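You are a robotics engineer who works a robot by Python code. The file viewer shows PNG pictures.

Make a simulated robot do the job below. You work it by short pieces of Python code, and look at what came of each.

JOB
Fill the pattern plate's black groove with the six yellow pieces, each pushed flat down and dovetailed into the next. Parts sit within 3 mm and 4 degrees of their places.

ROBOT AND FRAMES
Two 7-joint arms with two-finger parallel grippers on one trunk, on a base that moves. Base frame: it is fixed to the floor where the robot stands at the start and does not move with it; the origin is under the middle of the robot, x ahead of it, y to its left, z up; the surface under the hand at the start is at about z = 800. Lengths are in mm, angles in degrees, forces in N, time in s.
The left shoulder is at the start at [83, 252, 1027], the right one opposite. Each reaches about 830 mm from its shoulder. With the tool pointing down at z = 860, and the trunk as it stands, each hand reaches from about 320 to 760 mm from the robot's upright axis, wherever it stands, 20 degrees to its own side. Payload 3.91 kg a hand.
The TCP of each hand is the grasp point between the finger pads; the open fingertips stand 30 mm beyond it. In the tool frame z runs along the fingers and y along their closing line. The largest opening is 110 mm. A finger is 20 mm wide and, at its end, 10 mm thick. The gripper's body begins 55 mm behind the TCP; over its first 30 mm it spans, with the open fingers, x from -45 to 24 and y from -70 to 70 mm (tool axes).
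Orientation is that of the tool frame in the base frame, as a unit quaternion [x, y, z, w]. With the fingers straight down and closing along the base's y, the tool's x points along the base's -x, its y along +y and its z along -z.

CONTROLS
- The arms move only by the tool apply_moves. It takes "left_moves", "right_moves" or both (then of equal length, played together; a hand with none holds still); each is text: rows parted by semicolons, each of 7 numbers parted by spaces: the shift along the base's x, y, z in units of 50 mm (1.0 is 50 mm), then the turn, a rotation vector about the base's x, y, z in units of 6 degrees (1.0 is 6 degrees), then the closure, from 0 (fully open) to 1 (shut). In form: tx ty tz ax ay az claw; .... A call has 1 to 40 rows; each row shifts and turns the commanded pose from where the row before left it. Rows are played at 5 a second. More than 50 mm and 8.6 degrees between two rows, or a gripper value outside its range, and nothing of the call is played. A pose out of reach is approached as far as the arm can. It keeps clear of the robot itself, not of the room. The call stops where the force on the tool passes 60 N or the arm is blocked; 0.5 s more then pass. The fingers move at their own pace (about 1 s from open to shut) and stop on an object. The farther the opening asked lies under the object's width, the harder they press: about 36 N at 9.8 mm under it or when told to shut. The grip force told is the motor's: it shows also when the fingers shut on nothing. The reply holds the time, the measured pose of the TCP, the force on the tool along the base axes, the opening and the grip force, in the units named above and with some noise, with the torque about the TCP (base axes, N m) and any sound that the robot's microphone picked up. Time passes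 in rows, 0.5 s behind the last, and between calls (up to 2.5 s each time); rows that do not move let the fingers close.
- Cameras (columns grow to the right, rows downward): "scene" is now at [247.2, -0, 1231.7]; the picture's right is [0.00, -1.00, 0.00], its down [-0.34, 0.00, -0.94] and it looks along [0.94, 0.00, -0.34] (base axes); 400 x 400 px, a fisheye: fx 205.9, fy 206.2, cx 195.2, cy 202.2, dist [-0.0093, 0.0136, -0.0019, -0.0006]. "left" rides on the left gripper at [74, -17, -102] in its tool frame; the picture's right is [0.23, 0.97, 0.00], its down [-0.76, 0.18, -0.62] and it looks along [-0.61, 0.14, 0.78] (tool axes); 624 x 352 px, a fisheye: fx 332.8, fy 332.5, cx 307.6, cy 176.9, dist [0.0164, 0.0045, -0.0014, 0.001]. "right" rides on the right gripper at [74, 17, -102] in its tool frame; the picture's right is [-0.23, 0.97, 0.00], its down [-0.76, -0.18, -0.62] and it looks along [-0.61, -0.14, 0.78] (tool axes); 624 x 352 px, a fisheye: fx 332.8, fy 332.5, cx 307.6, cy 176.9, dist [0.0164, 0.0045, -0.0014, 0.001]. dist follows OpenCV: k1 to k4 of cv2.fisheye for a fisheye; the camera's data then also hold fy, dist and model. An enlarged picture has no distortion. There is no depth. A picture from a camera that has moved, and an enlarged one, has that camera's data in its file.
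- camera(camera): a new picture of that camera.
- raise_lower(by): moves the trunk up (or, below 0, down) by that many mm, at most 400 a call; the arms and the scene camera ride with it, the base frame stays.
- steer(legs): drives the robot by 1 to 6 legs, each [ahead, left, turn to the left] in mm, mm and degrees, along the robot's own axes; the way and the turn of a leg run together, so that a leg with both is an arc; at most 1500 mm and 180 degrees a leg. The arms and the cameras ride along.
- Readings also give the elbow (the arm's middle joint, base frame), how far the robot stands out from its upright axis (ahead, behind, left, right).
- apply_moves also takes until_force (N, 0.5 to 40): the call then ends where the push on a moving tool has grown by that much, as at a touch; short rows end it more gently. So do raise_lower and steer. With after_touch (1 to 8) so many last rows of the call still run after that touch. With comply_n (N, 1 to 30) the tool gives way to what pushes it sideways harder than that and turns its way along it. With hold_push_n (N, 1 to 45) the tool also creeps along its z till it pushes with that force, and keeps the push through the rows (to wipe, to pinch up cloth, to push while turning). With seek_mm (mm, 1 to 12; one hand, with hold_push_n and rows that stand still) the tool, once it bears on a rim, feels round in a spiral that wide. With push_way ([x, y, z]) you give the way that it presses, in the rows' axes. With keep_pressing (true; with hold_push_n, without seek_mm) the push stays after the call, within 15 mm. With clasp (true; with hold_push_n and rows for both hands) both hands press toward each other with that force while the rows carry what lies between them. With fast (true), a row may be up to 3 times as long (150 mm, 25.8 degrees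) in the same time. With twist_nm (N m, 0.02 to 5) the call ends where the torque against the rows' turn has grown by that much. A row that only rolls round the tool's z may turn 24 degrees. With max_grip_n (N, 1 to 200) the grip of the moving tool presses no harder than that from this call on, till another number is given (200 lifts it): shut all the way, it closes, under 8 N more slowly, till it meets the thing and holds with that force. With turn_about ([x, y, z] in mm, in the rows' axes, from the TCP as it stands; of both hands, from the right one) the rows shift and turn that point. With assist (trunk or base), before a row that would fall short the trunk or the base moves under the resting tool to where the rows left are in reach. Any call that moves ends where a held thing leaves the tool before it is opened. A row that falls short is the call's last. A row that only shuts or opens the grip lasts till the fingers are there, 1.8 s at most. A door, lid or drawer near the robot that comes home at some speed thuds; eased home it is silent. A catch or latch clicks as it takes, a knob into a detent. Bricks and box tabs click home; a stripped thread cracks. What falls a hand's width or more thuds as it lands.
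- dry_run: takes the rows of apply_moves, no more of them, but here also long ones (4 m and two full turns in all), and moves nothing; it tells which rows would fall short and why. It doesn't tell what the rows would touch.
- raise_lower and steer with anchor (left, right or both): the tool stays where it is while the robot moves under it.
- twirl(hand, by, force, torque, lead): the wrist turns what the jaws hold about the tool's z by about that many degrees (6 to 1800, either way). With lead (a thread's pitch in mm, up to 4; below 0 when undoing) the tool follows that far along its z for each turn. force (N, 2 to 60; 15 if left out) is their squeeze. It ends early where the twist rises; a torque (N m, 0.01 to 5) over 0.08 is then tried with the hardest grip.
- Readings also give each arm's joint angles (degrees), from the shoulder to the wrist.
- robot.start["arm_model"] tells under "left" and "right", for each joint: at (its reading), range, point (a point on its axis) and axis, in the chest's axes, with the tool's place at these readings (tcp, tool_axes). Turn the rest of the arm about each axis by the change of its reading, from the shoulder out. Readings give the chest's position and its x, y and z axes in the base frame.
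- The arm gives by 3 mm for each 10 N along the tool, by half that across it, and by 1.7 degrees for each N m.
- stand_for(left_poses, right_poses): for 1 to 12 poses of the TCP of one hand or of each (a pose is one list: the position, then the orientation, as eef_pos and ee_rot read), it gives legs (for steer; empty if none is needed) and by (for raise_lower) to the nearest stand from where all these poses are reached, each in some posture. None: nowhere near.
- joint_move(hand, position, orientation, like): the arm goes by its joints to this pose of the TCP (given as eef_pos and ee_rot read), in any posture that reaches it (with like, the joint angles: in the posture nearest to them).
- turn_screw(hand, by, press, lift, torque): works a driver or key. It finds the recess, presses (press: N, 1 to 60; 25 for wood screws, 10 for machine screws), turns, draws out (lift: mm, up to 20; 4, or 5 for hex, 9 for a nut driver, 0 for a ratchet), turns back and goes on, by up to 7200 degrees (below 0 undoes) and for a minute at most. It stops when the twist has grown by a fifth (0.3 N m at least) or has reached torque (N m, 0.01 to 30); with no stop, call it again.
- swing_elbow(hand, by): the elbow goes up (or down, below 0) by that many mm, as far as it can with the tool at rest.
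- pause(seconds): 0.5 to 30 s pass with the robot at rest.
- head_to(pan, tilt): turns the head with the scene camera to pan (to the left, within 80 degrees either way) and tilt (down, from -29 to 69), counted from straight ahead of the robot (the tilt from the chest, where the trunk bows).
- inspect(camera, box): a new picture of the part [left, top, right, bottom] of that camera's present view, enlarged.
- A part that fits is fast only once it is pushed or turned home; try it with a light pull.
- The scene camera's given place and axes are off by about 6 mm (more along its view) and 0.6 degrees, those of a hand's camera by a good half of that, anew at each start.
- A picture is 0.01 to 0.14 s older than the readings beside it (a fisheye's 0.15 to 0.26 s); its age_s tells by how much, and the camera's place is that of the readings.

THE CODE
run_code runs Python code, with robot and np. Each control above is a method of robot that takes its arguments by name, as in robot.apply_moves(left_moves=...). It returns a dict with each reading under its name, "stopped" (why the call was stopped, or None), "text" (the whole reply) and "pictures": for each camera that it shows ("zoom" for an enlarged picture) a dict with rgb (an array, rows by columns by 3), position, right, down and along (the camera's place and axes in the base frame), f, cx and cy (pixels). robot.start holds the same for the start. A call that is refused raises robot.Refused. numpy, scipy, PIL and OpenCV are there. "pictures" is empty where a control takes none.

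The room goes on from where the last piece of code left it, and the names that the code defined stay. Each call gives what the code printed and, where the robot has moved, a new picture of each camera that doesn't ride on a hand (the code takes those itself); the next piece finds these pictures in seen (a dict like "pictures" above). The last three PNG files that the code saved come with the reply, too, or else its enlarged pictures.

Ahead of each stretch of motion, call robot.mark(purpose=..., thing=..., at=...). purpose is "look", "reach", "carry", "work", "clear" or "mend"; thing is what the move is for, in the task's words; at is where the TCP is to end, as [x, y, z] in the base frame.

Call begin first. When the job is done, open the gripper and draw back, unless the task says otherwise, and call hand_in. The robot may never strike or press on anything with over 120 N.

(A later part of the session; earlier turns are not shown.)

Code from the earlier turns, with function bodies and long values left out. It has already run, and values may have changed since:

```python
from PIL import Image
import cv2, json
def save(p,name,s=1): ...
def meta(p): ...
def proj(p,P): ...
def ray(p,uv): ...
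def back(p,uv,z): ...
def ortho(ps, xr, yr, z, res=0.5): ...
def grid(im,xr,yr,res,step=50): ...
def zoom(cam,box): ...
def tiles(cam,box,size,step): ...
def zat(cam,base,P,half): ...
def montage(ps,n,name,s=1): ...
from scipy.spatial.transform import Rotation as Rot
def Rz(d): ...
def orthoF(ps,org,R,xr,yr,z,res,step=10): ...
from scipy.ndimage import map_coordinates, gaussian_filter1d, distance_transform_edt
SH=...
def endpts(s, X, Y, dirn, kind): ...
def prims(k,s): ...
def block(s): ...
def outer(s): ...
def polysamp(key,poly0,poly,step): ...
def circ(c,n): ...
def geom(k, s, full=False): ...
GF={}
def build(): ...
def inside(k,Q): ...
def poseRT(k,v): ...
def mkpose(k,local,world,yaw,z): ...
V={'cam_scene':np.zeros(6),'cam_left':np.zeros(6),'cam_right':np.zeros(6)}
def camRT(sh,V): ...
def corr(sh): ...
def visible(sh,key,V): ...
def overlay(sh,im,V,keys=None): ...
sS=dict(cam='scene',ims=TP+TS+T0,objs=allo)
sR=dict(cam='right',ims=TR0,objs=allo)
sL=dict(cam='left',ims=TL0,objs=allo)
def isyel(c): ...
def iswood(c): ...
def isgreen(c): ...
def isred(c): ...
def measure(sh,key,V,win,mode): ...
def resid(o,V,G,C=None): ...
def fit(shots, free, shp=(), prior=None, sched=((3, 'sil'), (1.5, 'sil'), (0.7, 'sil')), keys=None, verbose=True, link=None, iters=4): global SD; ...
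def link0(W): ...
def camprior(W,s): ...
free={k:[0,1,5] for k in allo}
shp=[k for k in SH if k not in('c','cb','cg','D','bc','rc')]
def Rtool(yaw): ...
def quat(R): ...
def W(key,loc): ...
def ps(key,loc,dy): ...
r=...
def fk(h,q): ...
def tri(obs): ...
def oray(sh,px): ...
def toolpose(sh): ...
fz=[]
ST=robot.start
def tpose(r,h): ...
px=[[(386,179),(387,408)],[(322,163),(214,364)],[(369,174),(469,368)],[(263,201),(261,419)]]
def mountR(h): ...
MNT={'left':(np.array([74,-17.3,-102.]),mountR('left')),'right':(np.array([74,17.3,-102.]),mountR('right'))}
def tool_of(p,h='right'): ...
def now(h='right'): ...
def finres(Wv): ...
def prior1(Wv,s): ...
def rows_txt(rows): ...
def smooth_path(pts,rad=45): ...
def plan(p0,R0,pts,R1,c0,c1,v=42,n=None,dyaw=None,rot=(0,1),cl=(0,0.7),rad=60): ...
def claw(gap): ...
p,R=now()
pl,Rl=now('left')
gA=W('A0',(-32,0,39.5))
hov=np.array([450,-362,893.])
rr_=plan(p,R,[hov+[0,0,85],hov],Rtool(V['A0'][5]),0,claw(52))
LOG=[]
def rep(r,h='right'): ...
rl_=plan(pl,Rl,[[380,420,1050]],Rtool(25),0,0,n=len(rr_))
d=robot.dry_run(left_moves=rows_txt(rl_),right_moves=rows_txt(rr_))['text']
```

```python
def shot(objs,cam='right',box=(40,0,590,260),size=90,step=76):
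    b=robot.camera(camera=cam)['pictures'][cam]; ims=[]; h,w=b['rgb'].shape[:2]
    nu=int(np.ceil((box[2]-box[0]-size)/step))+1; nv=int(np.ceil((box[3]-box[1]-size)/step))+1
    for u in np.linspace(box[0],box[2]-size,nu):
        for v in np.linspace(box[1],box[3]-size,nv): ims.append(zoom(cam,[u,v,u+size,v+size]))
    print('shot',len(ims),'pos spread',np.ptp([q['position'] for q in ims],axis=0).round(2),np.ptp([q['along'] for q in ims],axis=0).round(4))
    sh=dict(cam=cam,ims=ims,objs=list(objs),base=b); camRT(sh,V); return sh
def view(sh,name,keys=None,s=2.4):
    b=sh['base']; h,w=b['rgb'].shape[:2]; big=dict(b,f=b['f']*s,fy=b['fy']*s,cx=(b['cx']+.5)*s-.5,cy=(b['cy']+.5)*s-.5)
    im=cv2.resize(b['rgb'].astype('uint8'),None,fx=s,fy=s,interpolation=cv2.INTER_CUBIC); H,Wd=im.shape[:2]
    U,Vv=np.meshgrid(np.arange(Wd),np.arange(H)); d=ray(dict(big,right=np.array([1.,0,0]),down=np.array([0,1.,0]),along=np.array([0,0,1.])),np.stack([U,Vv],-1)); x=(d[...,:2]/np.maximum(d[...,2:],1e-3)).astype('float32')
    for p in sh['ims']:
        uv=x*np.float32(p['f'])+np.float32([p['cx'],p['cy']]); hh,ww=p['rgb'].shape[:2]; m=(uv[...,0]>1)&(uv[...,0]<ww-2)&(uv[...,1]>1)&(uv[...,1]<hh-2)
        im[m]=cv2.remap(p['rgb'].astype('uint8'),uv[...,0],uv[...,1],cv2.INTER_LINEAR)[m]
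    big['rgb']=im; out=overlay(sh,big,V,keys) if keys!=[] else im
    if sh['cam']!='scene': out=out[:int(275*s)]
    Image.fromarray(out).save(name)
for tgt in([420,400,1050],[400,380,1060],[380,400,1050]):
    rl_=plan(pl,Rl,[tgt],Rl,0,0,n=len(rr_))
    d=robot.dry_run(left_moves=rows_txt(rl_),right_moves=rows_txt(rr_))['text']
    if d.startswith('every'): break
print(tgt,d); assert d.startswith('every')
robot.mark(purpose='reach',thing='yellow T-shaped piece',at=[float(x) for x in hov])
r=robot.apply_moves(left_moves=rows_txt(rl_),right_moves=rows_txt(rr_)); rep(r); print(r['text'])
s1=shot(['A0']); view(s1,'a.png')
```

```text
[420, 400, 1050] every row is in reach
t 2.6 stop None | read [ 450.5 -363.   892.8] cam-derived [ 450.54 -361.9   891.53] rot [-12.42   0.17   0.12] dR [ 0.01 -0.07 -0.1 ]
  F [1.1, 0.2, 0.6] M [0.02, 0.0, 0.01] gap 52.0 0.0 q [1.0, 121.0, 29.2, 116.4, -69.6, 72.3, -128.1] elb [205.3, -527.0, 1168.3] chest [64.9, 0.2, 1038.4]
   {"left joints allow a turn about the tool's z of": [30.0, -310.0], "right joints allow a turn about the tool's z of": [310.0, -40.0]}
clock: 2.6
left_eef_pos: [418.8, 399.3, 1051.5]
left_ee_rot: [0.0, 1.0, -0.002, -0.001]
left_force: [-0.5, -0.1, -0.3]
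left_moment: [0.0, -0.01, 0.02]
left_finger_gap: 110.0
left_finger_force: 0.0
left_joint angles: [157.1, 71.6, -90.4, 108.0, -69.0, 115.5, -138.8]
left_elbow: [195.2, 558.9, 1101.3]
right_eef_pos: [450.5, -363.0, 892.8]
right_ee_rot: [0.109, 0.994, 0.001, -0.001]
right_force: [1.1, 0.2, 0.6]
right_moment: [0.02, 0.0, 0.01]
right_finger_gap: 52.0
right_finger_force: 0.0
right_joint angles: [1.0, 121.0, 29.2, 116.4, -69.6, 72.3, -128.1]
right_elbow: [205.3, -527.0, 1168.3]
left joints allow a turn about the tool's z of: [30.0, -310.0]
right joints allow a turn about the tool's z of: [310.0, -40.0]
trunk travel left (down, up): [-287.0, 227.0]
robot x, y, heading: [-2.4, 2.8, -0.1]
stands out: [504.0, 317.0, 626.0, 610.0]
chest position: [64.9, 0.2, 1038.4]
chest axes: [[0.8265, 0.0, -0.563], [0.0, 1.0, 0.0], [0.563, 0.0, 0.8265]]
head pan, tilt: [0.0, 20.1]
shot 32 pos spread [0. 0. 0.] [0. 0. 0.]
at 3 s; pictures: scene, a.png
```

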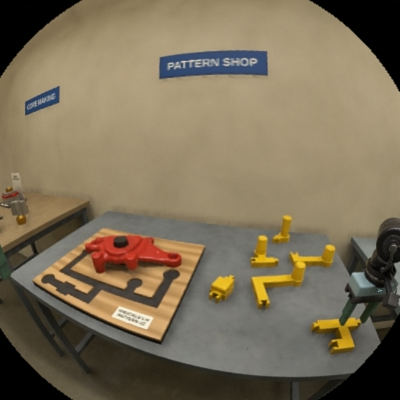

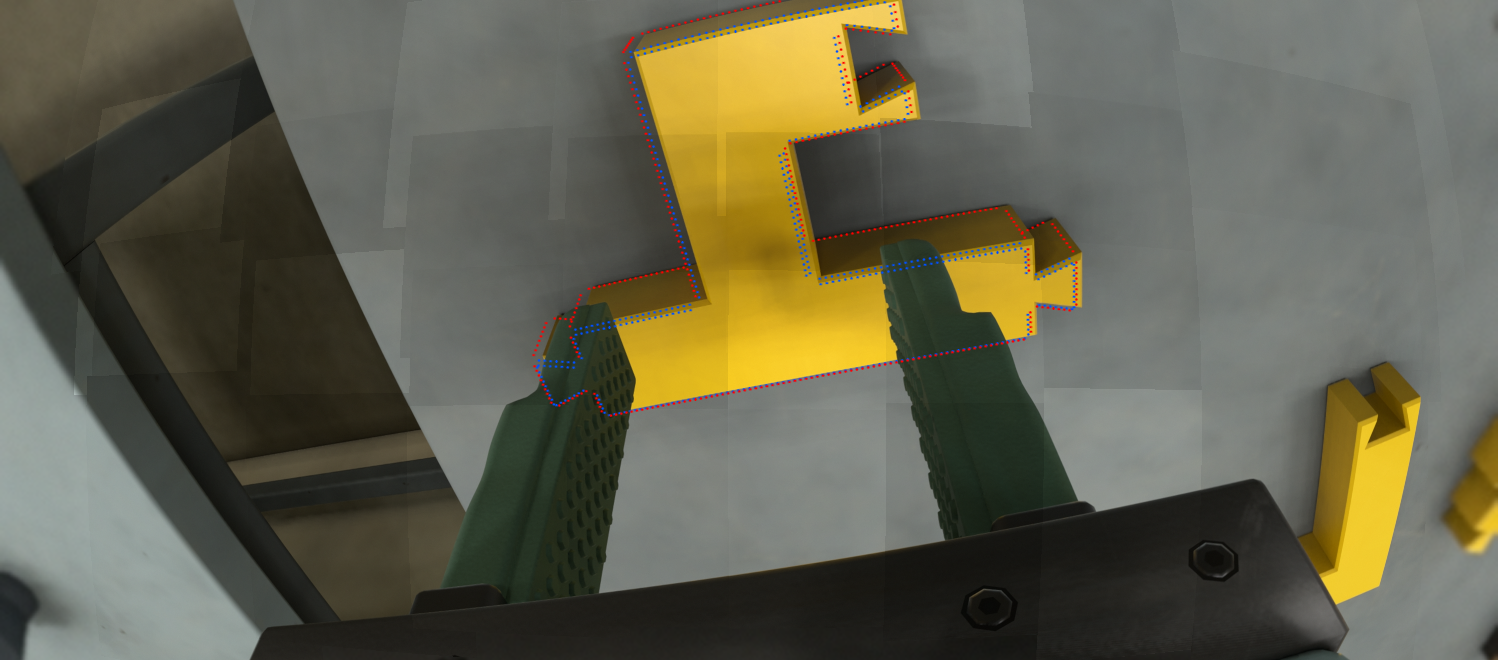

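```python
sS2=dict(cam='scene',ims=tiles('scene',[38,245,190,320],28,22),objs=['P0'],err='eS2'); V['eS2']=np.zeros(6)
s1['objs']=['A0','C0']; s1['err']='e1'; V['e1']=np.zeros(6); sL['err']='eL';V['eL']=np.zeros(6); sR['err']='eR';V['eR']=np.zeros(6)
fit([s1],{'e1':[0,1,2]},sched=((4,'sil'),(2,'sil')),keys=['A0'])
fit([s1],{'e1':range(6)},sched=((3,'sil'),(1.5,'sil'),(.7,'sil')))
fit([sS2],{'eS2':[0,1,2]},sched=((2,'sil'),(1,'sil')))
errs=['e1','eL','eR','eS2']
def prior2(Wv,s): return np.r_[prior1(Wv,s),np.concatenate([Wv[e]/[.7,.7,.7,.08,.08,.08] for e in errs])]
for e in errs: free[e]=range(6)
fit([sS,sR,sL,s1,sS2],free,shp=shp,prior=prior2,link=link0,sched=((1,'sil'),(.6,'sil')),iters=3)
view(s1,'a.png')
zz=[zat('right',s1['base'],W('A0',q),26) for q in((-65,40,12),(-8,76,12),(-14,14,10))]
montage([z['rgb'] for z in zz]+[overlay(s1,z,V) for z in zz],3,'b.png',0.85)
```

```text
right A0 n242 0.05
e1 [-1.15 -2.09  2.02  0.    0.    0.  ] sd [0.06 0.03 0.1 ]
right A0 n236 0.03 | right C0 n171 0.07
e1 [-0.57 -1.59  2.45 -0.1   0.19 -0.12] sd [0.14 0.15 0.14 0.04 0.04 0.02]
scene P0 n1607 0.09
eS2 [ 0.16  0.16 -0.24  0.    0.    0.  ] sd [0.08 0.06 0.09]
scene P0 n1591 0.09 | scene A0 n315 0.07 | scene B0 n174 0.06 | scene C0 n340 0.05 | scene D0 n202 0.08 | scene E0 n280 0.06 | scene F0 n163 0.07 | right P0 n694 0.09 | right A0 n228 0.04 | right B0 n128 0.06 | right C0 n342 0.03 | right D0 n143 0.05 | right E0 n202 0.04 | left P0 n1057 0.10 | left A0 n253 0.08 | left B0 n127 0.06 | left C0 n84 0.09 | left E0 n168 0.04 | right A0 n235 0.03 | right C0 n171 0.05 | scene P0 n1604 0.09
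P0 [657.91 282.95 810.66   0.     0.   -15.25] sd [1.17 0.97 1.22 0.09]
A0 [ 469.82 -360.12  795.98    0.      0.    -12.5 ] sd [0.8  0.62 0.09]
B0 [677.53 -74.   795.98   0.     0.    53.94] sd [1.13 0.67 0.11]
C0 [ 691.2  -245.59  795.98    0.      0.    -91.61] sd [0.82 0.67 0.1 ]
D0 [ 821.54 -233.74  795.98    0.      0.     -5.02] sd [1.16 0.85 0.16]
E0 [ 785.67 -437.98  795.98    0.      0.    -98.75] sd [1.45 0.89 0.12]
F0 [ 968.68 -381.84  795.98    0.      0.   -157.41] sd [1.33 1.12 0.44]
zt [795.98] sd [1.24]
cam_scene [-1.6   6.79 -8.34  0.63 -0.04 -0.22] sd [0.58 0.77 0.88 0.02 0.08 0.04]
cam_left [-0.38  1.61  2.49 -0.1   0.03  0.17] sd [0.31 0.3  0.99 0.08 0.09 0.09]
cam_right [-1.11 -1.78 -2.68 -0.14 -0.46 -0.07] sd [0.28 0.27 1.02 0.06 0.08 0.08]
fin [0.2 9.6] sd [0.34 0.15]
e1 [ 0.4  -0.98  1.02 -0.09  0.05 -0.07] sd [0.51 0.52 0.53 0.06 0.06 0.06]
eL [-0.84  0.56 -0.28  0.04  0.03 -0.02] sd [0.58 0.57 0.54 0.07 0.07 0.07]
eR [ 0.62  0.37 -0.58  0.04 -0.09  0.03] sd [0.45 0.45 0.5  0.06 0.06 0.06]
eS2 [ 0.19  0.12 -0.16 -0.    0.    0.  ] sd [0.24 0.25 0.31 0.02 0.03 0.02]
{'w': 14.61, 'H': 23.05, 'g': 15.28, 'YL': 170.92, 'YR': -180.97, 'XL': 134.71, 'XR': 128.68, 'RL': 22.54, 'RR': 25.52, 'YD': -92.54, 'XD': 52.27, 'RD': 22.54, 'XB': -65.3, 'YB': 95.58, 'hB': 24.68, 'YF': 190.97, 'RF': 25.52, 'A1': 69.97, 'A2': -49.79, 'A3': 44.9, 'C1': 70.73, 'D1': -50.83, 'D2': -135.36, 'E1': -136.13, 'B1': 45.73, 'B2': 140.4, 'F1': 141.12, 'mn': 4.23, 'mt': 8.47, 'ml': 13.03, 'fn': 5.53, 'ft': 9.65, 'fl': 13.06, 'bh': 22.7, 'bH': 39.72, 'C0': 20.17, 'Ct': 17.0, 'CH': 72.97, 'D0': 20.02, 'Dt': 16.75, 'DH': 83.71, 'E0': 23.14, 'Et': 19.85, 'EH': 73.62, 'F0': 16.1, 'Ft': 19.68, 'FH': 108.18, 'px0': -104.66, 'py0': -240.46, 'py1': 240.52, 'px1': 329.96}
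at 3 s; pictures: a.png, b.png
```

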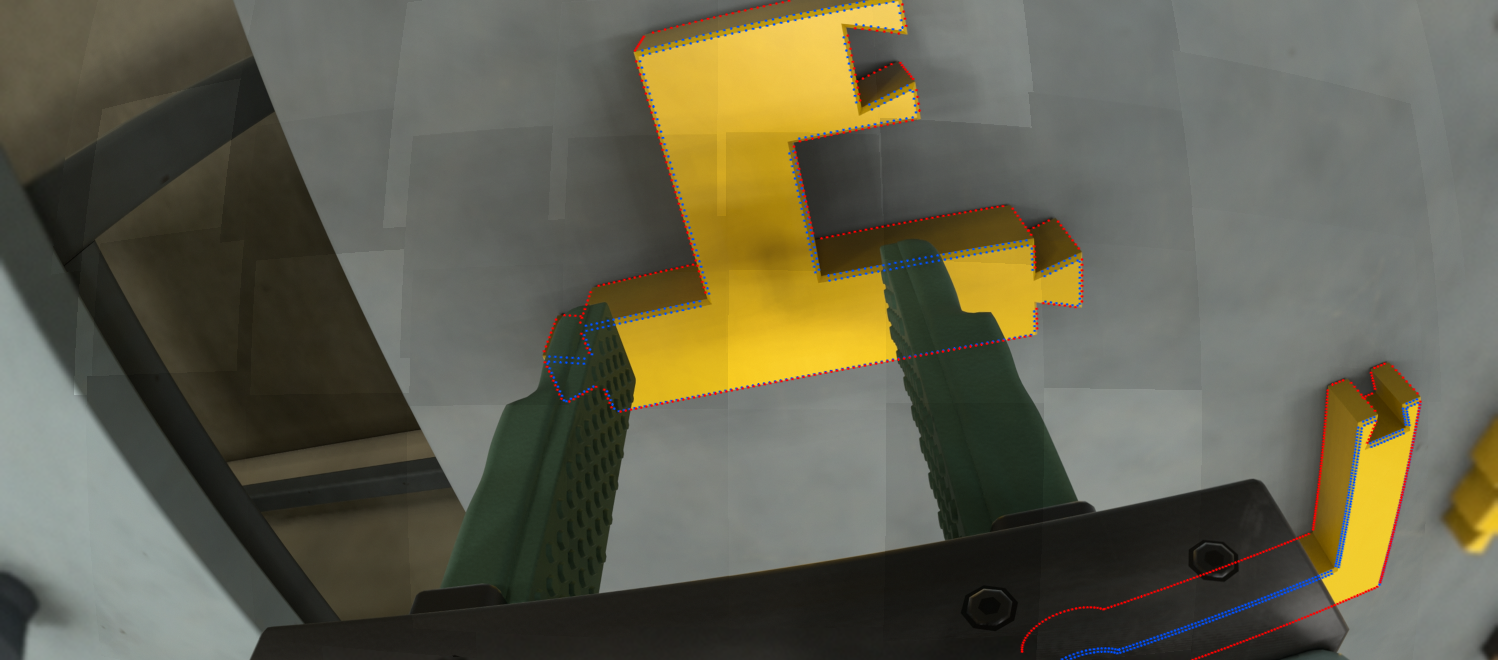

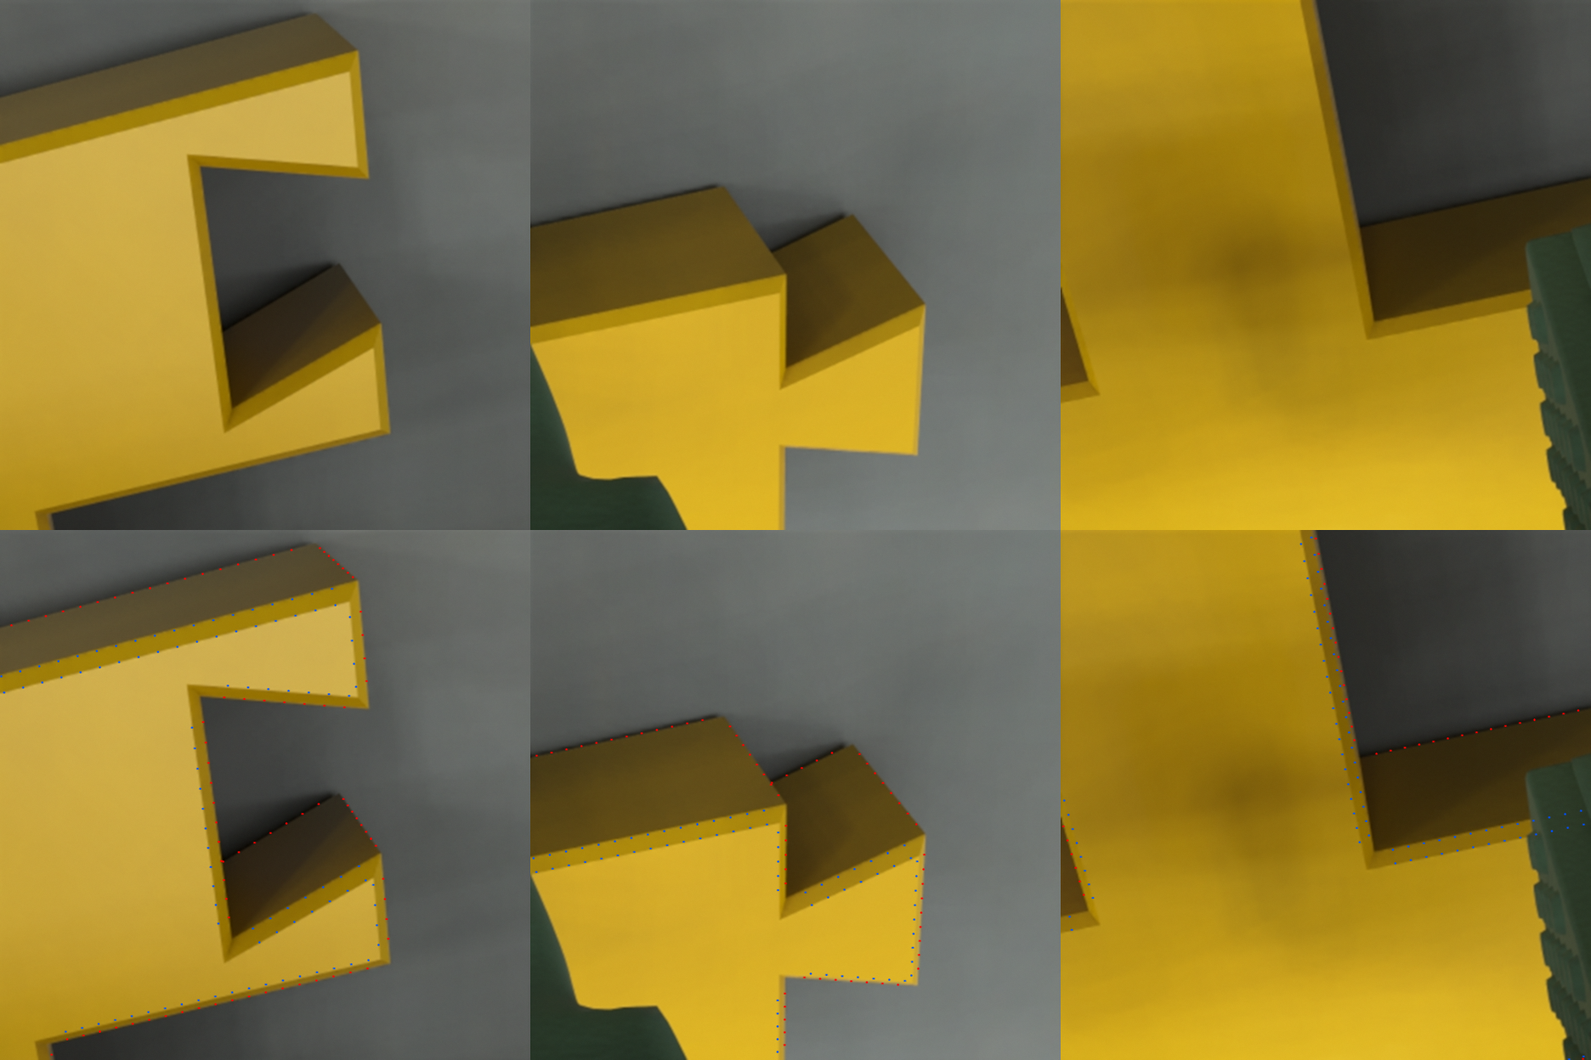

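```python
geom0=geom; SH['dz']=0.;SH['dgz']=0.
def geom(k,s,full=False):
    o=geom0(k,s,full); P=o[0] if full else o; K=o[4] if full else GF[k][4]
    P[K=='sh',2]-=s['dgz'] if k=='P' else s['dz']
    return o
def toolRT(sh):
    R,t=sh['R'],sh['t']
    if sh.get('err') in V:
        e=V[sh['err']]; t=t+e[:3]; R=Rot.from_rotvec(np.radians(e[3:])).as_matrix()@R
    Rt=R@MNT['right'][1].T; return t-Rt@MNT['right'][0],Rt
CL=[claw(52)]
def run(rows,dry=True,**kw):
    rows=np.array(rows,float); txt=rows_txt(rows)
    if dry:
        d=robot.dry_run(right_moves=txt)['text']
        assert d.startswith('every'),d
    r=robot.apply_moves(right_moves=txt,**kw); CL[0]=rows[-1,6]; rep(r); return r
def mark(purpose,thing,at): robot.mark(purpose=purpose,thing=thing,at=[round(float(x),1) for x in at])
p,R=toolRT(s1); gA=W('A0',(-32.6,0,39)); print(p,gA)
rows=plan(p,R,[gA+[0,0,28],gA],Rtool(V['A0'][5]),CL[0],claw(44),v=18,rad=14)
mark('reach','yellow T-shaped piece',gA)
r=run(np.vstack([rows,[0,0,0,0,0,0,1]]))
s2=shot(['A1'],box=(170,0,500,240)); V['A1']=V['A0'].copy()
fit([s2],{'A1':range(6)},sched=((3,'sil'),(1.5,'sil'),(.6,'sil')))
def inhand(sh,key):
    p,R=toolRT(sh); Ro,to=poseRT(key[0],V[key]); print('TCP in',key,(Ro.T@(p-to)).round(2),'rot',np.degrees(Rot.from_matrix(Ro.T@R@np.diag([-1,1,-1])).as_euler('zyx')).round(2)); return R.T@Ro,R.T@(to-p)
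HOLD=inhand(s2,'A1'); view(s2,'a.png')
```

```text
[ 450.80751803 -363.12639762  892.53313051] [ 450.9087744  -364.12146721  834.98094546]
t 4.6 stop None | read [ 454.9 -360.1  853.1] cam-derived [ 453.82 -359.08  852.41] rot [-12.25  -1.8    0.36] dR [-0.08  0.04 -0.04]
  F [1.4, 2.7, 36.8] M [0.12, -0.27, 0.04] gap 0.3 24.5 q [-3.8, 121.0, 27.7, 117.3, -74.8, 65.3, -126.1] elb [217.7, -532.7, 1155.6] chest [63.9, 0.9, 1037.8]
   {"right joints allow a turn about the tool's z of": [310.0, -40.0]}
shot 15 pos spread [0. 0. 0.] [0. 0. 0.]
right A1 n18 0.01
A1 [ 475.61 -360.63  796.49    1.86    2.59  -11.09] sd [20.42  5.06 21.57  4.25 29.61  3.17]
TCP in A1 [-39.48   6.61  54.79] rot [-1.14 -4.6  -0.63]
at 5 s; pictures: scene, a.png
```

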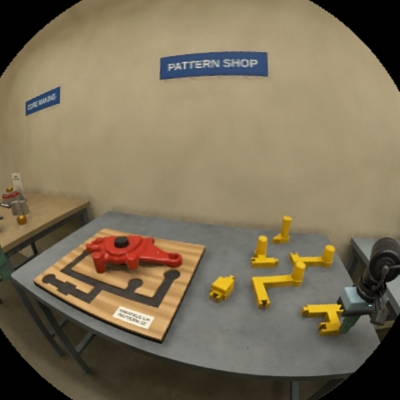

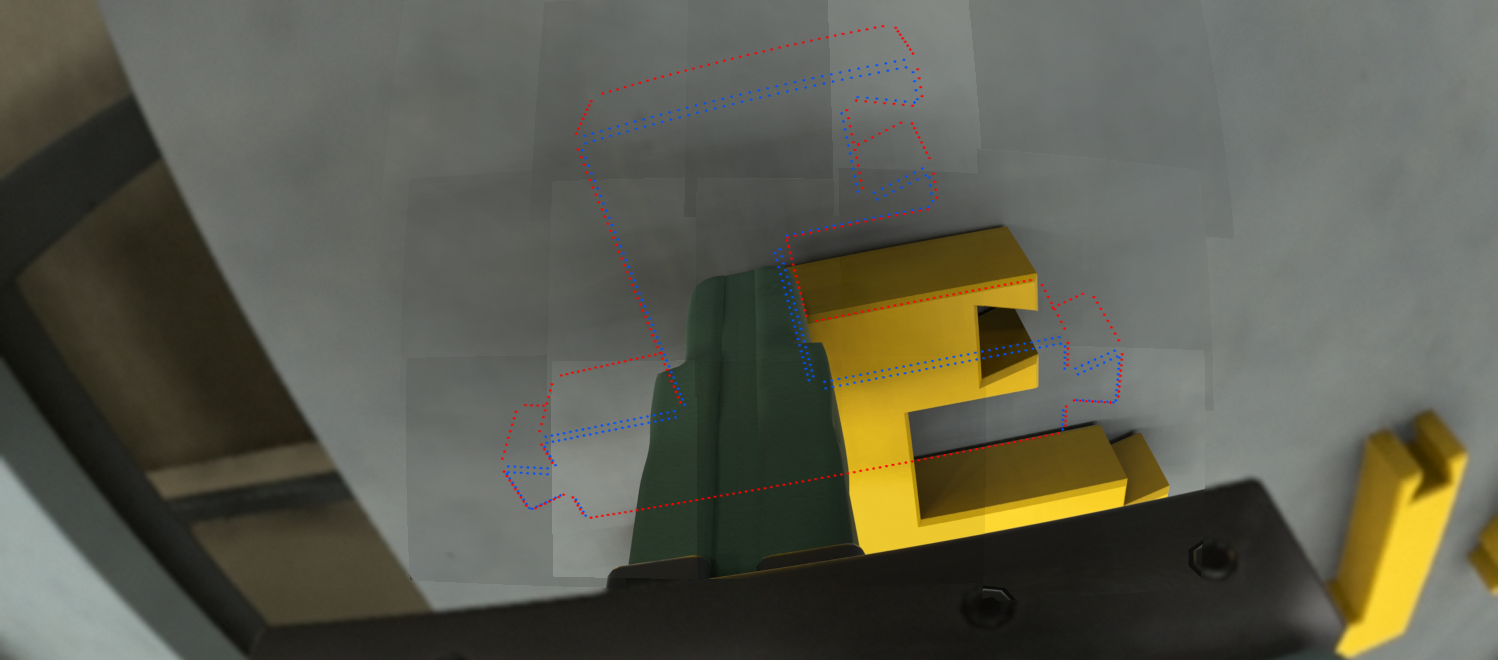

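```python
print(r['text']); print(rows.round(3))
Sn=robot.camera(camera='scene')['pictures']['scene']
zz=[zat('scene',Sn,[470,-350,820],h) for h in (22,12)]+[zat('scene',Sn,[455,-360,815],7),zat('scene',Sn,[455,-360,900],22)]
montage(zz,2,'a.png',1.7)
V['A1']=V['A0'].copy(); V['A1'][:2]+=[50,20]
view(s2,'b.png',keys=[])
```

```text
clock: 4.6
left_eef_pos: [416.8, 400.7, 1051.5]
left_ee_rot: [-0.001, 1.0, -0.002, 0.0]
left_force: [-0.3, 0.4, 0.0]
left_moment: [0.0, -0.01, 0.0]
left_finger_gap: 110.0
left_finger_force: 0.1
left_joint angles: [157.1, 71.6, -90.4, 108.1, -69.1, 115.4, -138.6]
left_elbow: [195.2, 558.9, 1101.3]
right_eef_pos: [454.9, -360.1, 853.1]
right_ee_rot: [0.107, 0.994, 0.004, 0.015]
right_force: [1.4, 2.7, 36.8]
right_moment: [0.12, -0.27, 0.04]
right_finger_gap: 0.3
right_finger_force: 24.5
right_joint angles: [-3.8, 121.0, 27.7, 117.3, -74.8, 65.3, -126.1]
right_elbow: [217.7, -532.7, 1155.6]
right joints allow a turn about the tool's z of: [310.0, -40.0]
trunk travel left (down, up): [-287.0, 227.0]
robot x, y, heading: [-2.3, 2.8, -0.1]
stands out: [503.0, 318.0, 627.0, 609.0]
chest position: [63.9, 0.9, 1037.8]
chest axes: [[0.8273, -0.001, -0.5617], [-0.0001, 1.0, -0.0019], [0.5617, 0.0016, 0.8273]]
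head pan, tilt: [0.0, 20.1]
[[ 0.    -0.002 -0.067 -0.    -0.001 -0.     0.545]
 [ 0.001 -0.007 -0.198 -0.001 -0.006 -0.     0.562]
 [ 0.001 -0.008 -0.313 -0.001 -0.012 -0.001  0.579]
 [ 0.    -0.003 -0.312 -0.001 -0.012 -0.001  0.597]
 [ 0.     0.    -0.196 -0.001 -0.006 -0.     0.6  ]
 [ 0.     0.    -0.065 -0.    -0.001 -0.     0.6  ]]
at 5 s; pictures: a.png, b.png
```

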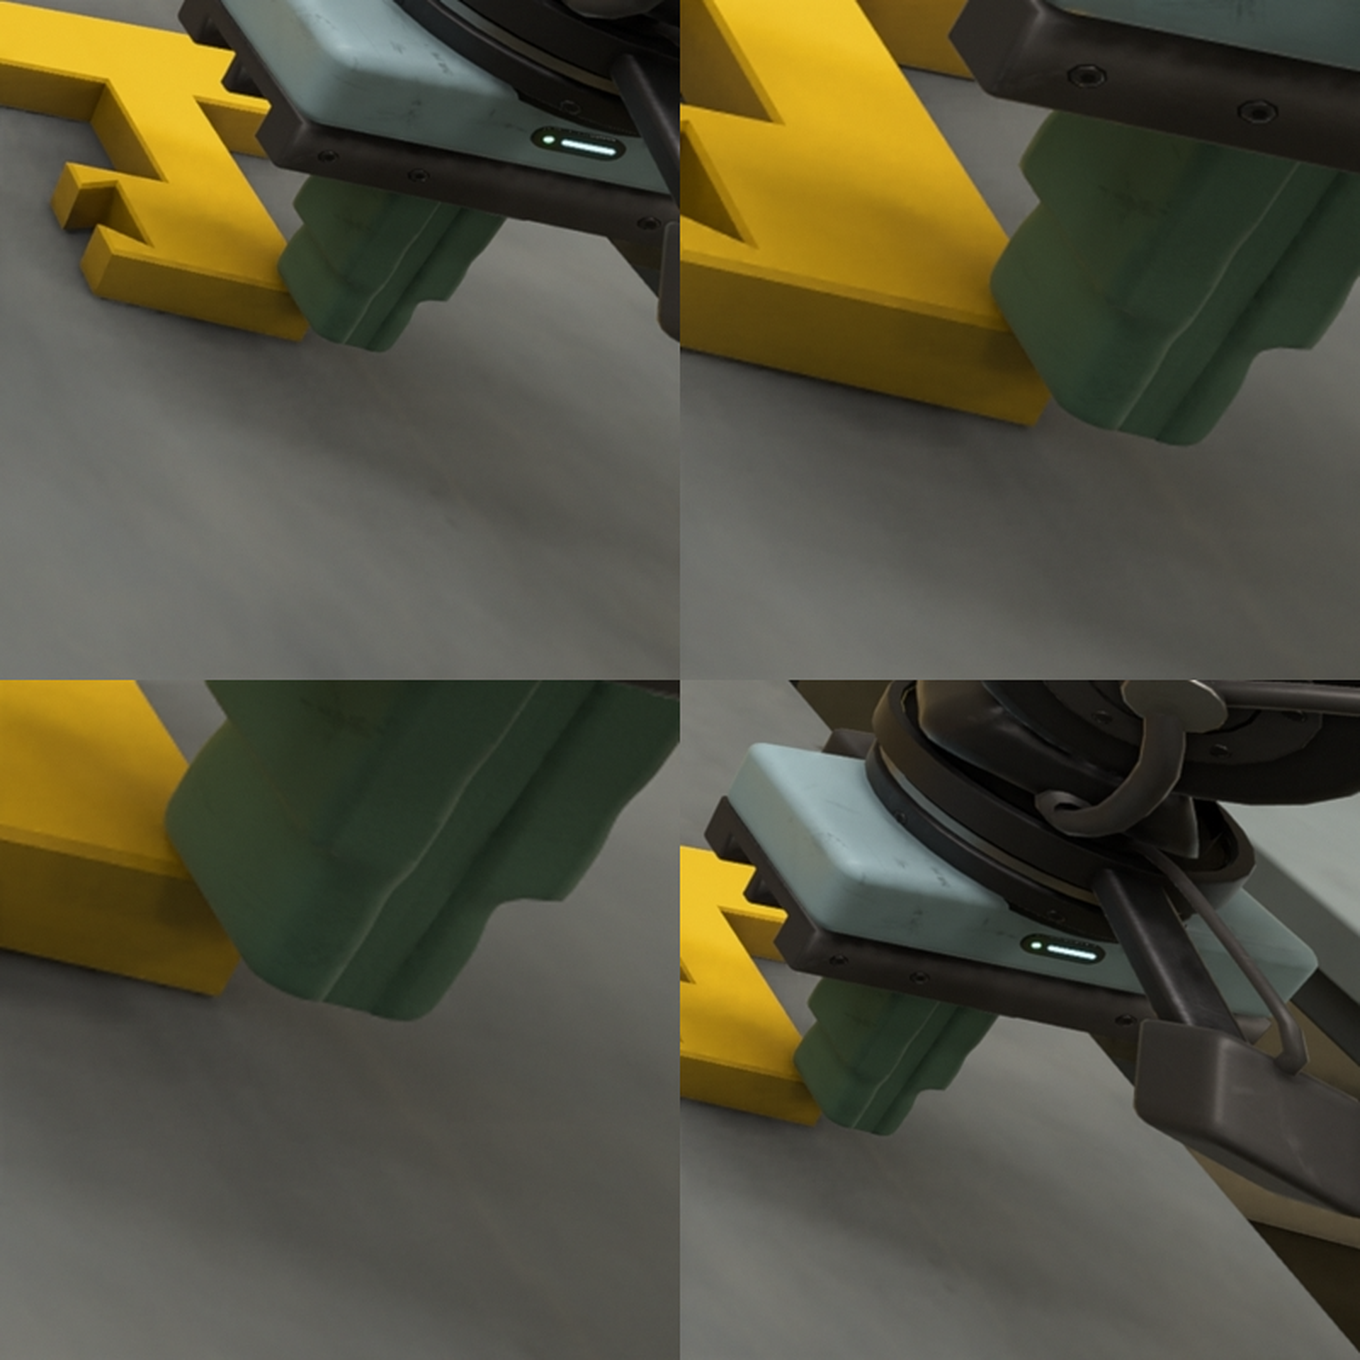

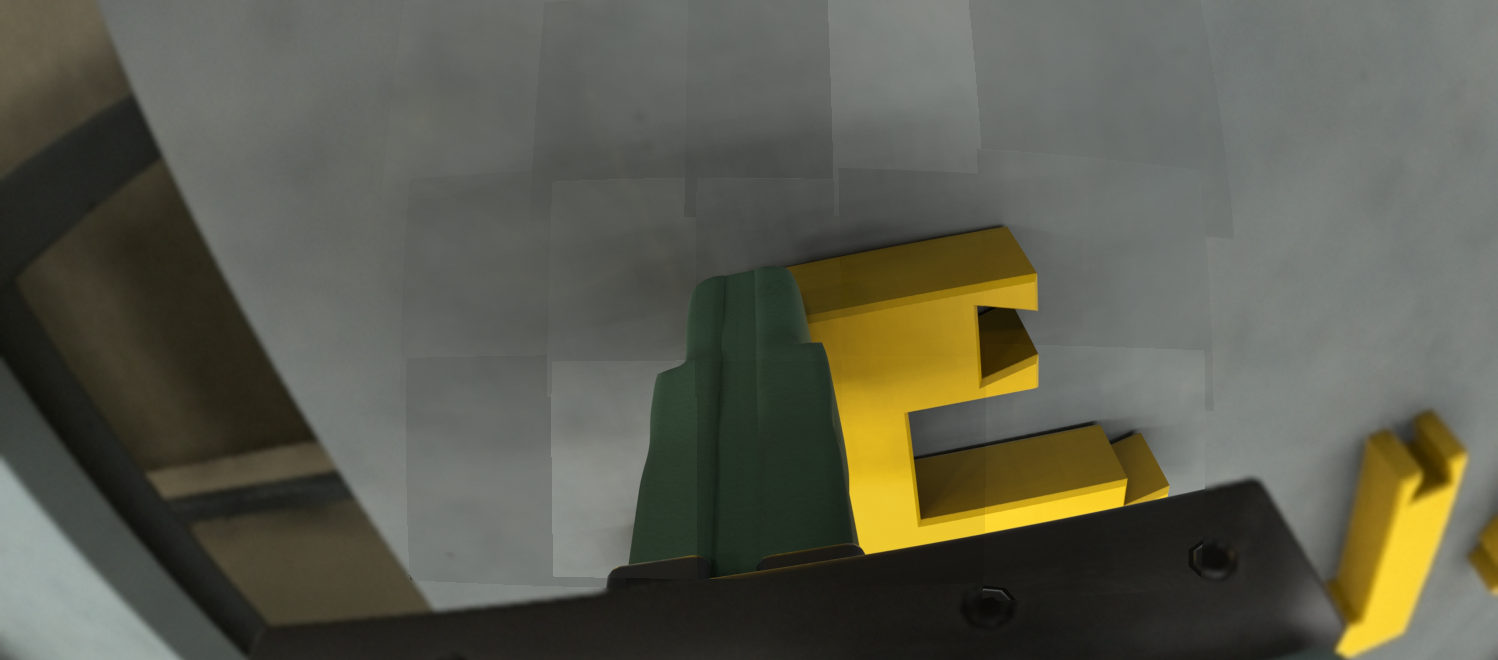

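```python
cb=corr(dict(s2,ims=[s2['base']]))[0]
def bp(sh,u,v,z,s=2.4): return back(corr(dict(sh,ims=[sh['base']]))[0],np.array([(u+.5)/s-.5,(v+.5)/s-.5]),z)
q1=bp(s2,1036,273,818);q2=bp(s2,808,309,818);q3=bp(s2,1127,480,818); print(q1,q2,q3)
V['A1']=mkpose('A',(SH['XB']-SH['w'],SH['A3']),q1[:2],np.degrees(np.arctan2(*(q1-q2)[[1,0]]))-90,796)
fit([s2],{'A1':[0,1,5]},sched=((3,'sil'),(1.5,'sil')))
fit([s2],{'A1':range(6)},sched=((1.5,'sil'),(.6,'all'),(.4,'all')))
inhand(s2,'A1'); view(s2,'a.png')
for k in 'PBCDEF': V[k+'x']=V[k+'0'].copy()
V['Ax']=V['A1'].copy(); V['Ax'][2:5]=[V['zt'][0],0,0]
sS3=dict(cam='scene',ims=tiles('scene',[38,245,190,320],28,22)+tiles('scene',[205,210,365,360],28,22),objs=[k+'x' for k in 'PABCDEF'])
fit([sS3],{k+'x':[0,1,5] for k in 'PABCDEF'},sched=((4,'sil'),(2,'sil'),(1,'sil')),verbose=False)
for k in 'PABCDEF': print(k,(V[k+'x']-V[k+'0']).round(2))
```

```text
[ 472.46109089 -303.54512111  818.        ] [ 460.96400663 -349.18444034  818.        ] [ 543.20375786 -292.70589583  818.        ]
right A1 n132 0.07
A1 [ 528.36 -353.24  796.      0.      0.    -12.21] sd [0.07 0.06 0.08]
right A1 n344 0.05
A1 [ 527.98 -353.27  797.27    0.06   -0.52  -12.22] sd [0.14 0.06 0.16 0.12 0.07 0.05]
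TCP in A1 [-85.77 -13.21  55.82] rot [-0.03 -1.19  0.56]
P [-0.11 -0.44  0.    0.    0.    0.01]
A [59.37  6.05  0.    0.    0.    0.11]
B [-0.2   0.31  0.    0.    0.   -0.  ]
C [-0.17  0.65  0.    0.    0.    0.05]
D [-0.56  0.79  0.    0.    0.   -0.09]
E [-0.45  1.05  0.    0.    0.    0.18]
F [-1.37  1.29  0.    0.    0.    0.1 ]
at 5 s; pictures: a.png
```

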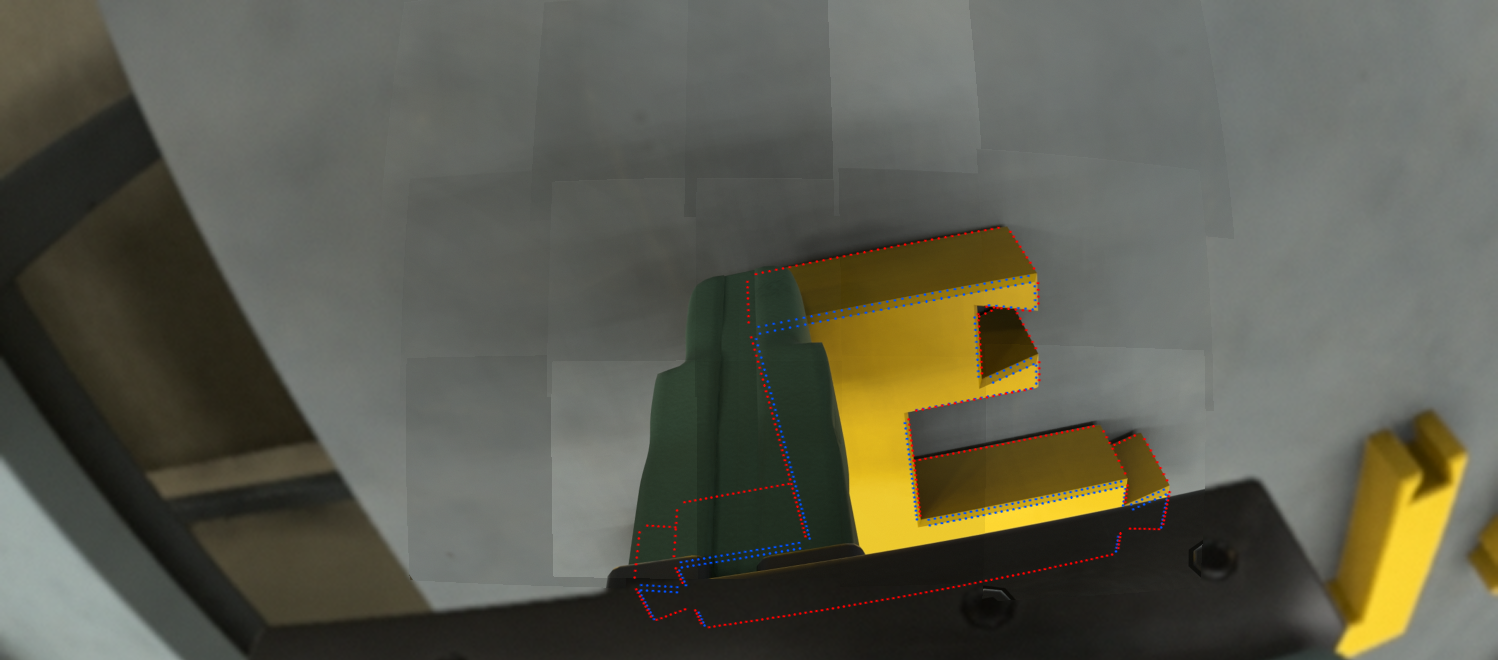

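```python
V['A1'][2:5]=[V['zt'][0],0,0]
gA2=W('A1',(-32.6,0,41.5)); hov=gA2+[0,0,28]
rows=plan(gA,Rtool(-12.5),[gA+[0,0,48],hov+[0,0,16],hov],Rtool(V['A1'][5]),1,claw(46),v=18,cl=(0.35,0.8),rad=18)
print(len(rows))
mark('mend','yellow T-shaped piece',hov)
r=run(rows); print(hov)
s3=shot(['A2'],box=(170,0,500,240)); V['A2']=V['A1'].copy()
fit([s3],{'A2':[0,1,2,5]},sched=((4,'sil'),(2,'sil')),verbose=False)
fit([s3],{'A2':range(6)},sched=((1.5,'sil'),(.6,'all'),(.4,'all')))
inhand(s3,'A2'); view(s3,'a.png')
```

```text
9
t 6.8 stop None | read [ 509.  -356.8  865.4] cam-derived [ 508.48 -356.51  865.16] rot [-12.38  -0.06   0.03] dR [ 0.07 -0.06 -0.02]
  F [-0.4, -0.5, 0.2] M [-0.01, -0.01, 0.01] gap 46.4 0.1 q [-10.7, 129.4, 32.7, 104.4, -66.8, 66.2, -132.7] elb [257.9, -499.2, 1168.6] chest [66.7, -0.4, 1037.6]
   {"right joints allow a turn about the tool's z of": [310.0, -40.0]}
[ 509.08837803 -357.36380966  865.48094546]
shot 15 pos spread [0. 0. 0.] [0. 0. 0.]
right A2 n275 0.11
A2 [ 526.87 -355.77  792.45    1.59    3.63  -10.74] sd [0.15 0.07 0.19 0.13 0.25 0.08]
TCP in A2 [-37.78   4.96  71.39] rot [-1.67 -3.92 -0.85]
at 7 s; pictures: scene, a.png
```

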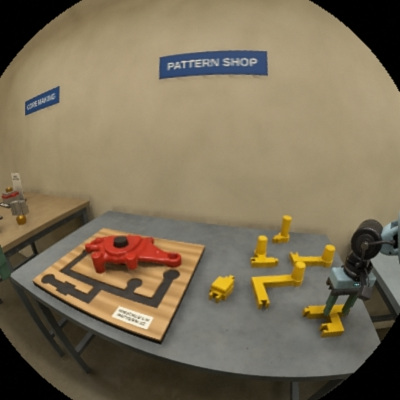

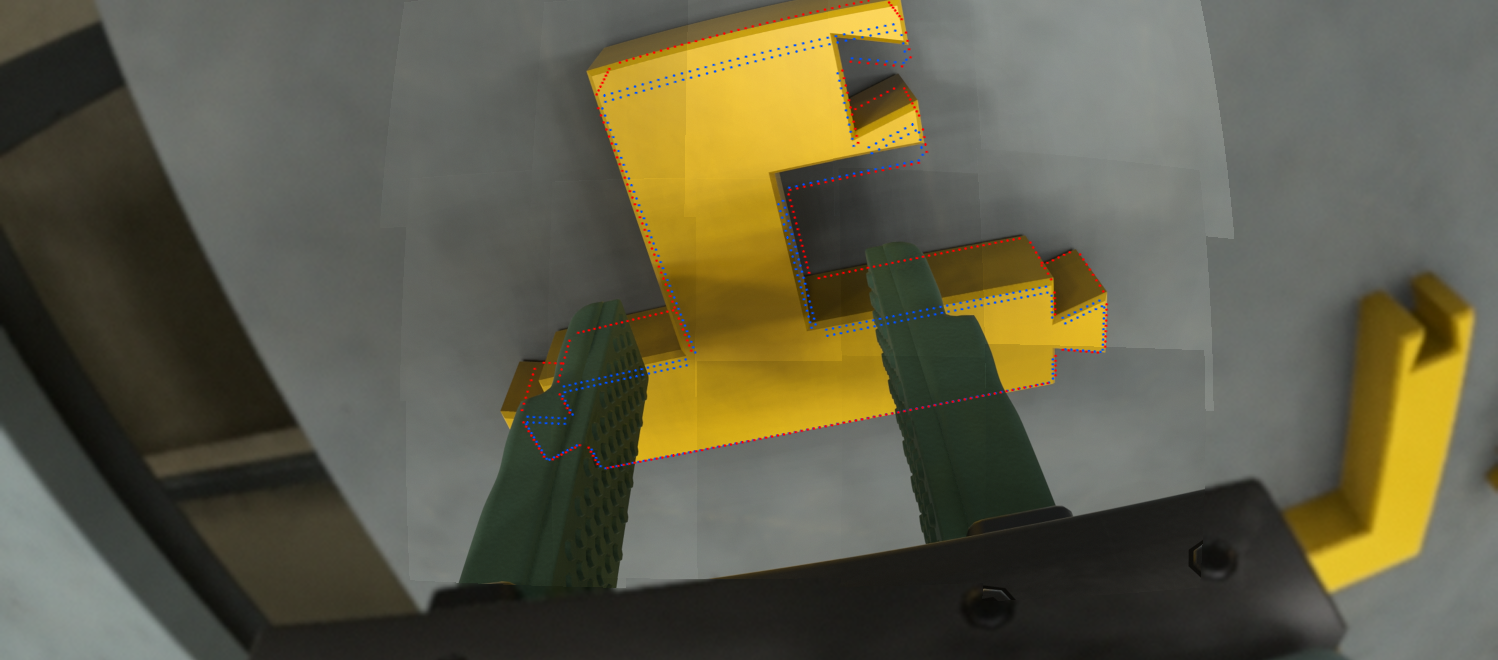

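```python
def coarse(sh,key,rng=10,yr=4,zr=0,step=1.5):
    k=key[0]; b=corr(dict(sh,ims=[sh['base']]))[0]; rgb=cv2.GaussianBlur(b['rgb'].astype('float32'),(0,0),0.7)
    rgb=cv2.resize(rgb,None,fx=2,fy=2,interpolation=cv2.INTER_LINEAR)
    m=(iswood(rgb)&(rgb[...,0]>105) if k=='P' else isyel(rgb)).astype('uint8'); m=cv2.morphologyEx(m,cv2.MORPH_OPEN,np.ones((5,5),'uint8'))
    e=cv2.morphologyEx(m,cv2.MORPH_GRADIENT,np.ones((3,3),'uint8')); D=np.minimum(cv2.distanceTransform(1-e,cv2.DIST_L2,5),8)
    idx,sil,_=visible(sh,key,V); K=GF[k][4]; idx=idx[sil if k!='P' else (K[idx]=='top')|(K[idx]=='out')]; P=GF[k][0][idx]
    R,t=poseRT(k,V[key]); uv=proj(b,P@R.T+t); P=P[(uv[:,0]>0)&(uv[:,0]<623)&(uv[:,1]>0)&(uv[:,1]<(260 if sh['cam']!='scene' else 399))]; P=P[::max(1,len(P)//250)]
    g=np.arange(-rng,rng+.01,step); S=np.array([(x,y,z) for x in g for y in g for z in np.arange(-zr,zr+.01,2)]); best=(1e9,)
    for dy in np.arange(-yr,yr+.01,1):
        v=V[key].copy(); v[5]+=dy; R,t=poseRT(k,v); uv=proj(b,(P@R.T+t)[None]+S[:,None])*2+.5
        c=map_coordinates(D,[uv[...,1],uv[...,0]],order=1,cval=8).mean(1); i=c.argmin()
        if c[i]<best[0]: best=(c[i],S[i],dy)
    V[key][:3]+=best[1];V[key][5]+=best[2]; print('coarse',key,np.round(best[0],2),best[1:])
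V['A2']=V['A1'].copy(); coarse(s3,'A2')
fit([s3],{'A2':[0,1,2,5]},sched=((2.5,'sil'),(1.5,'sil')),verbose=False)
fit([s3],{'A2':range(6)},sched=((1.5,'sil'),(.6,'all'),(.4,'all')))
inhand(s3,'A2'); view(s3,'a.png'); print(r['robot x, y, heading'])
```

```text
coarse A2 3.86 (array([-5.5, -4. ,  0. ]), np.float64(0.0))
right A2 n590 0.05
A2 [ 523.08 -356.46  796.73   -0.04    0.09  -11.94] sd [0.04 0.03 0.06 0.05 0.06 0.03]
TCP in A2 [-29.37   4.85  68.4 ] rot [-0.45 -0.13  0.1 ]
[-2.4, 2.8, -0.1]
at 7 s; pictures: a.png
```

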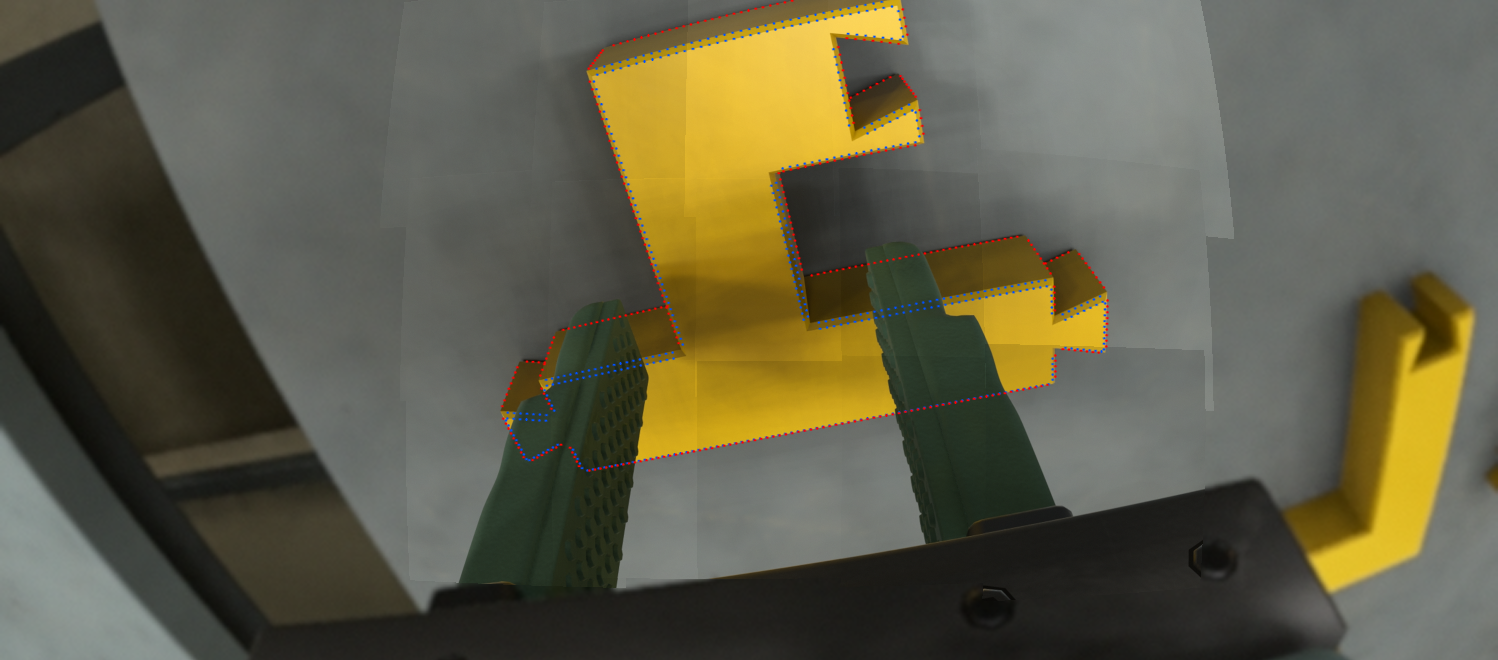

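```python
def fit6(sh,key,first=((3,'sil'),(1.5,'sil')),verbose=True):
    fit([sh],{key:[0,1,2,5]},sched=first,keys=[key],verbose=False)
    return fit([sh],{key:range(6)},sched=((1.5,'sil'),(.8,'sil'),(.5,'all'),(.35,'all')),keys=[key],verbose=verbose)
p,R=toolRT(s3); g=W('A2',(-32.6,0,41.7))
rows=plan(p,R,[g+[0,0,14],g],Rtool(V['A2'][5]),CL[0],CL[0],v=12,rad=6)
mark('reach','yellow T-shaped piece',g)
r=run(rows,until_force=6)
s4=shot(['A3'],box=(170,0,500,240)); V['A3']=V['A2'].copy(); o=fit6(s4,'A3'); inhand(s4,'A3')
if r['stopped'] is None and len(o[0]['I'])>200 and np.linalg.norm(V['A3'][:3]-V['A2'][:3])<3:
    r=run([[0,0,0,0,0,0,1]],dry=False)
    s5=shot(['A4'],box=(170,0,500,240)); V['A4']=V['A3'].copy(); fit6(s5,'A4'); HOLD=inhand(s5,'A4'); view(s5,'a.png')
else: view(s4,'a.png')
```

```text
t 8.4 stop None | read [ 504.9 -360.   838.8] cam-derived [ 504.03 -359.64  839.54] rot [-11.94  -0.01  -0.06] dR [ 0.16 -0.12  0.12]
  F [-0.7, 0.0, -0.1] M [0.02, 0.0, -0.01] gap 46.4 0.2 q [-12.9, 128.8, 31.4, 105.5, -69.1, 63.1, -132.2] elb [260.1, -499.6, 1158.4] chest [66.8, -0.4, 1037.6]
   {"right joints allow a turn about the tool's z of": [310.0, -40.0]}
shot 15 pos spread [0. 0. 0.] [0. 0. 0.]
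right A3 n489 0.07
A3 [ 524.36 -356.84  796.51   -0.24   -0.01  -11.99] sd [0.08 0.04 0.08 0.07 0.08 0.05]
TCP in A3 [-34.26   0.86  43.02] rot [0.05 0.04 0.18]
t 9.0 stop None | read [ 505. -360.  839.] cam-derived [ 504.14 -359.61  839.77] rot [-11.94  -0.01  -0.1 ] dR [ 0.2  -0.11  0.12]
  F [-0.2, 0.0, -0.2] M [0.01, -0.01, 0.02] gap 28.5 35.9 q [-12.9, 128.9, 31.4, 105.5, -69.1, 63.2, -132.2] elb [260.1, -499.6, 1158.4] chest [66.7, -0.4, 1037.7]
   {'left_mean force': [0.15, 0.09, -0.01], 'right_mean force': [0.1, -0.23, 0.03], "right joints allow a turn about the tool's z of": [310.0, -40.0]}
shot 15 pos spread [0. 0. 0.] [0. 0. 0.]
right A4 n500 0.06
A4 [ 524.29 -356.22  798.11   -0.22   -0.04  -12.11] sd [0.06 0.03 0.07 0.06 0.07 0.03]
TCP in A4 [-33.93   0.3   41.66] rot [0.16 0.05 0.12]
at 9 s; pictures: scene, a.png
```

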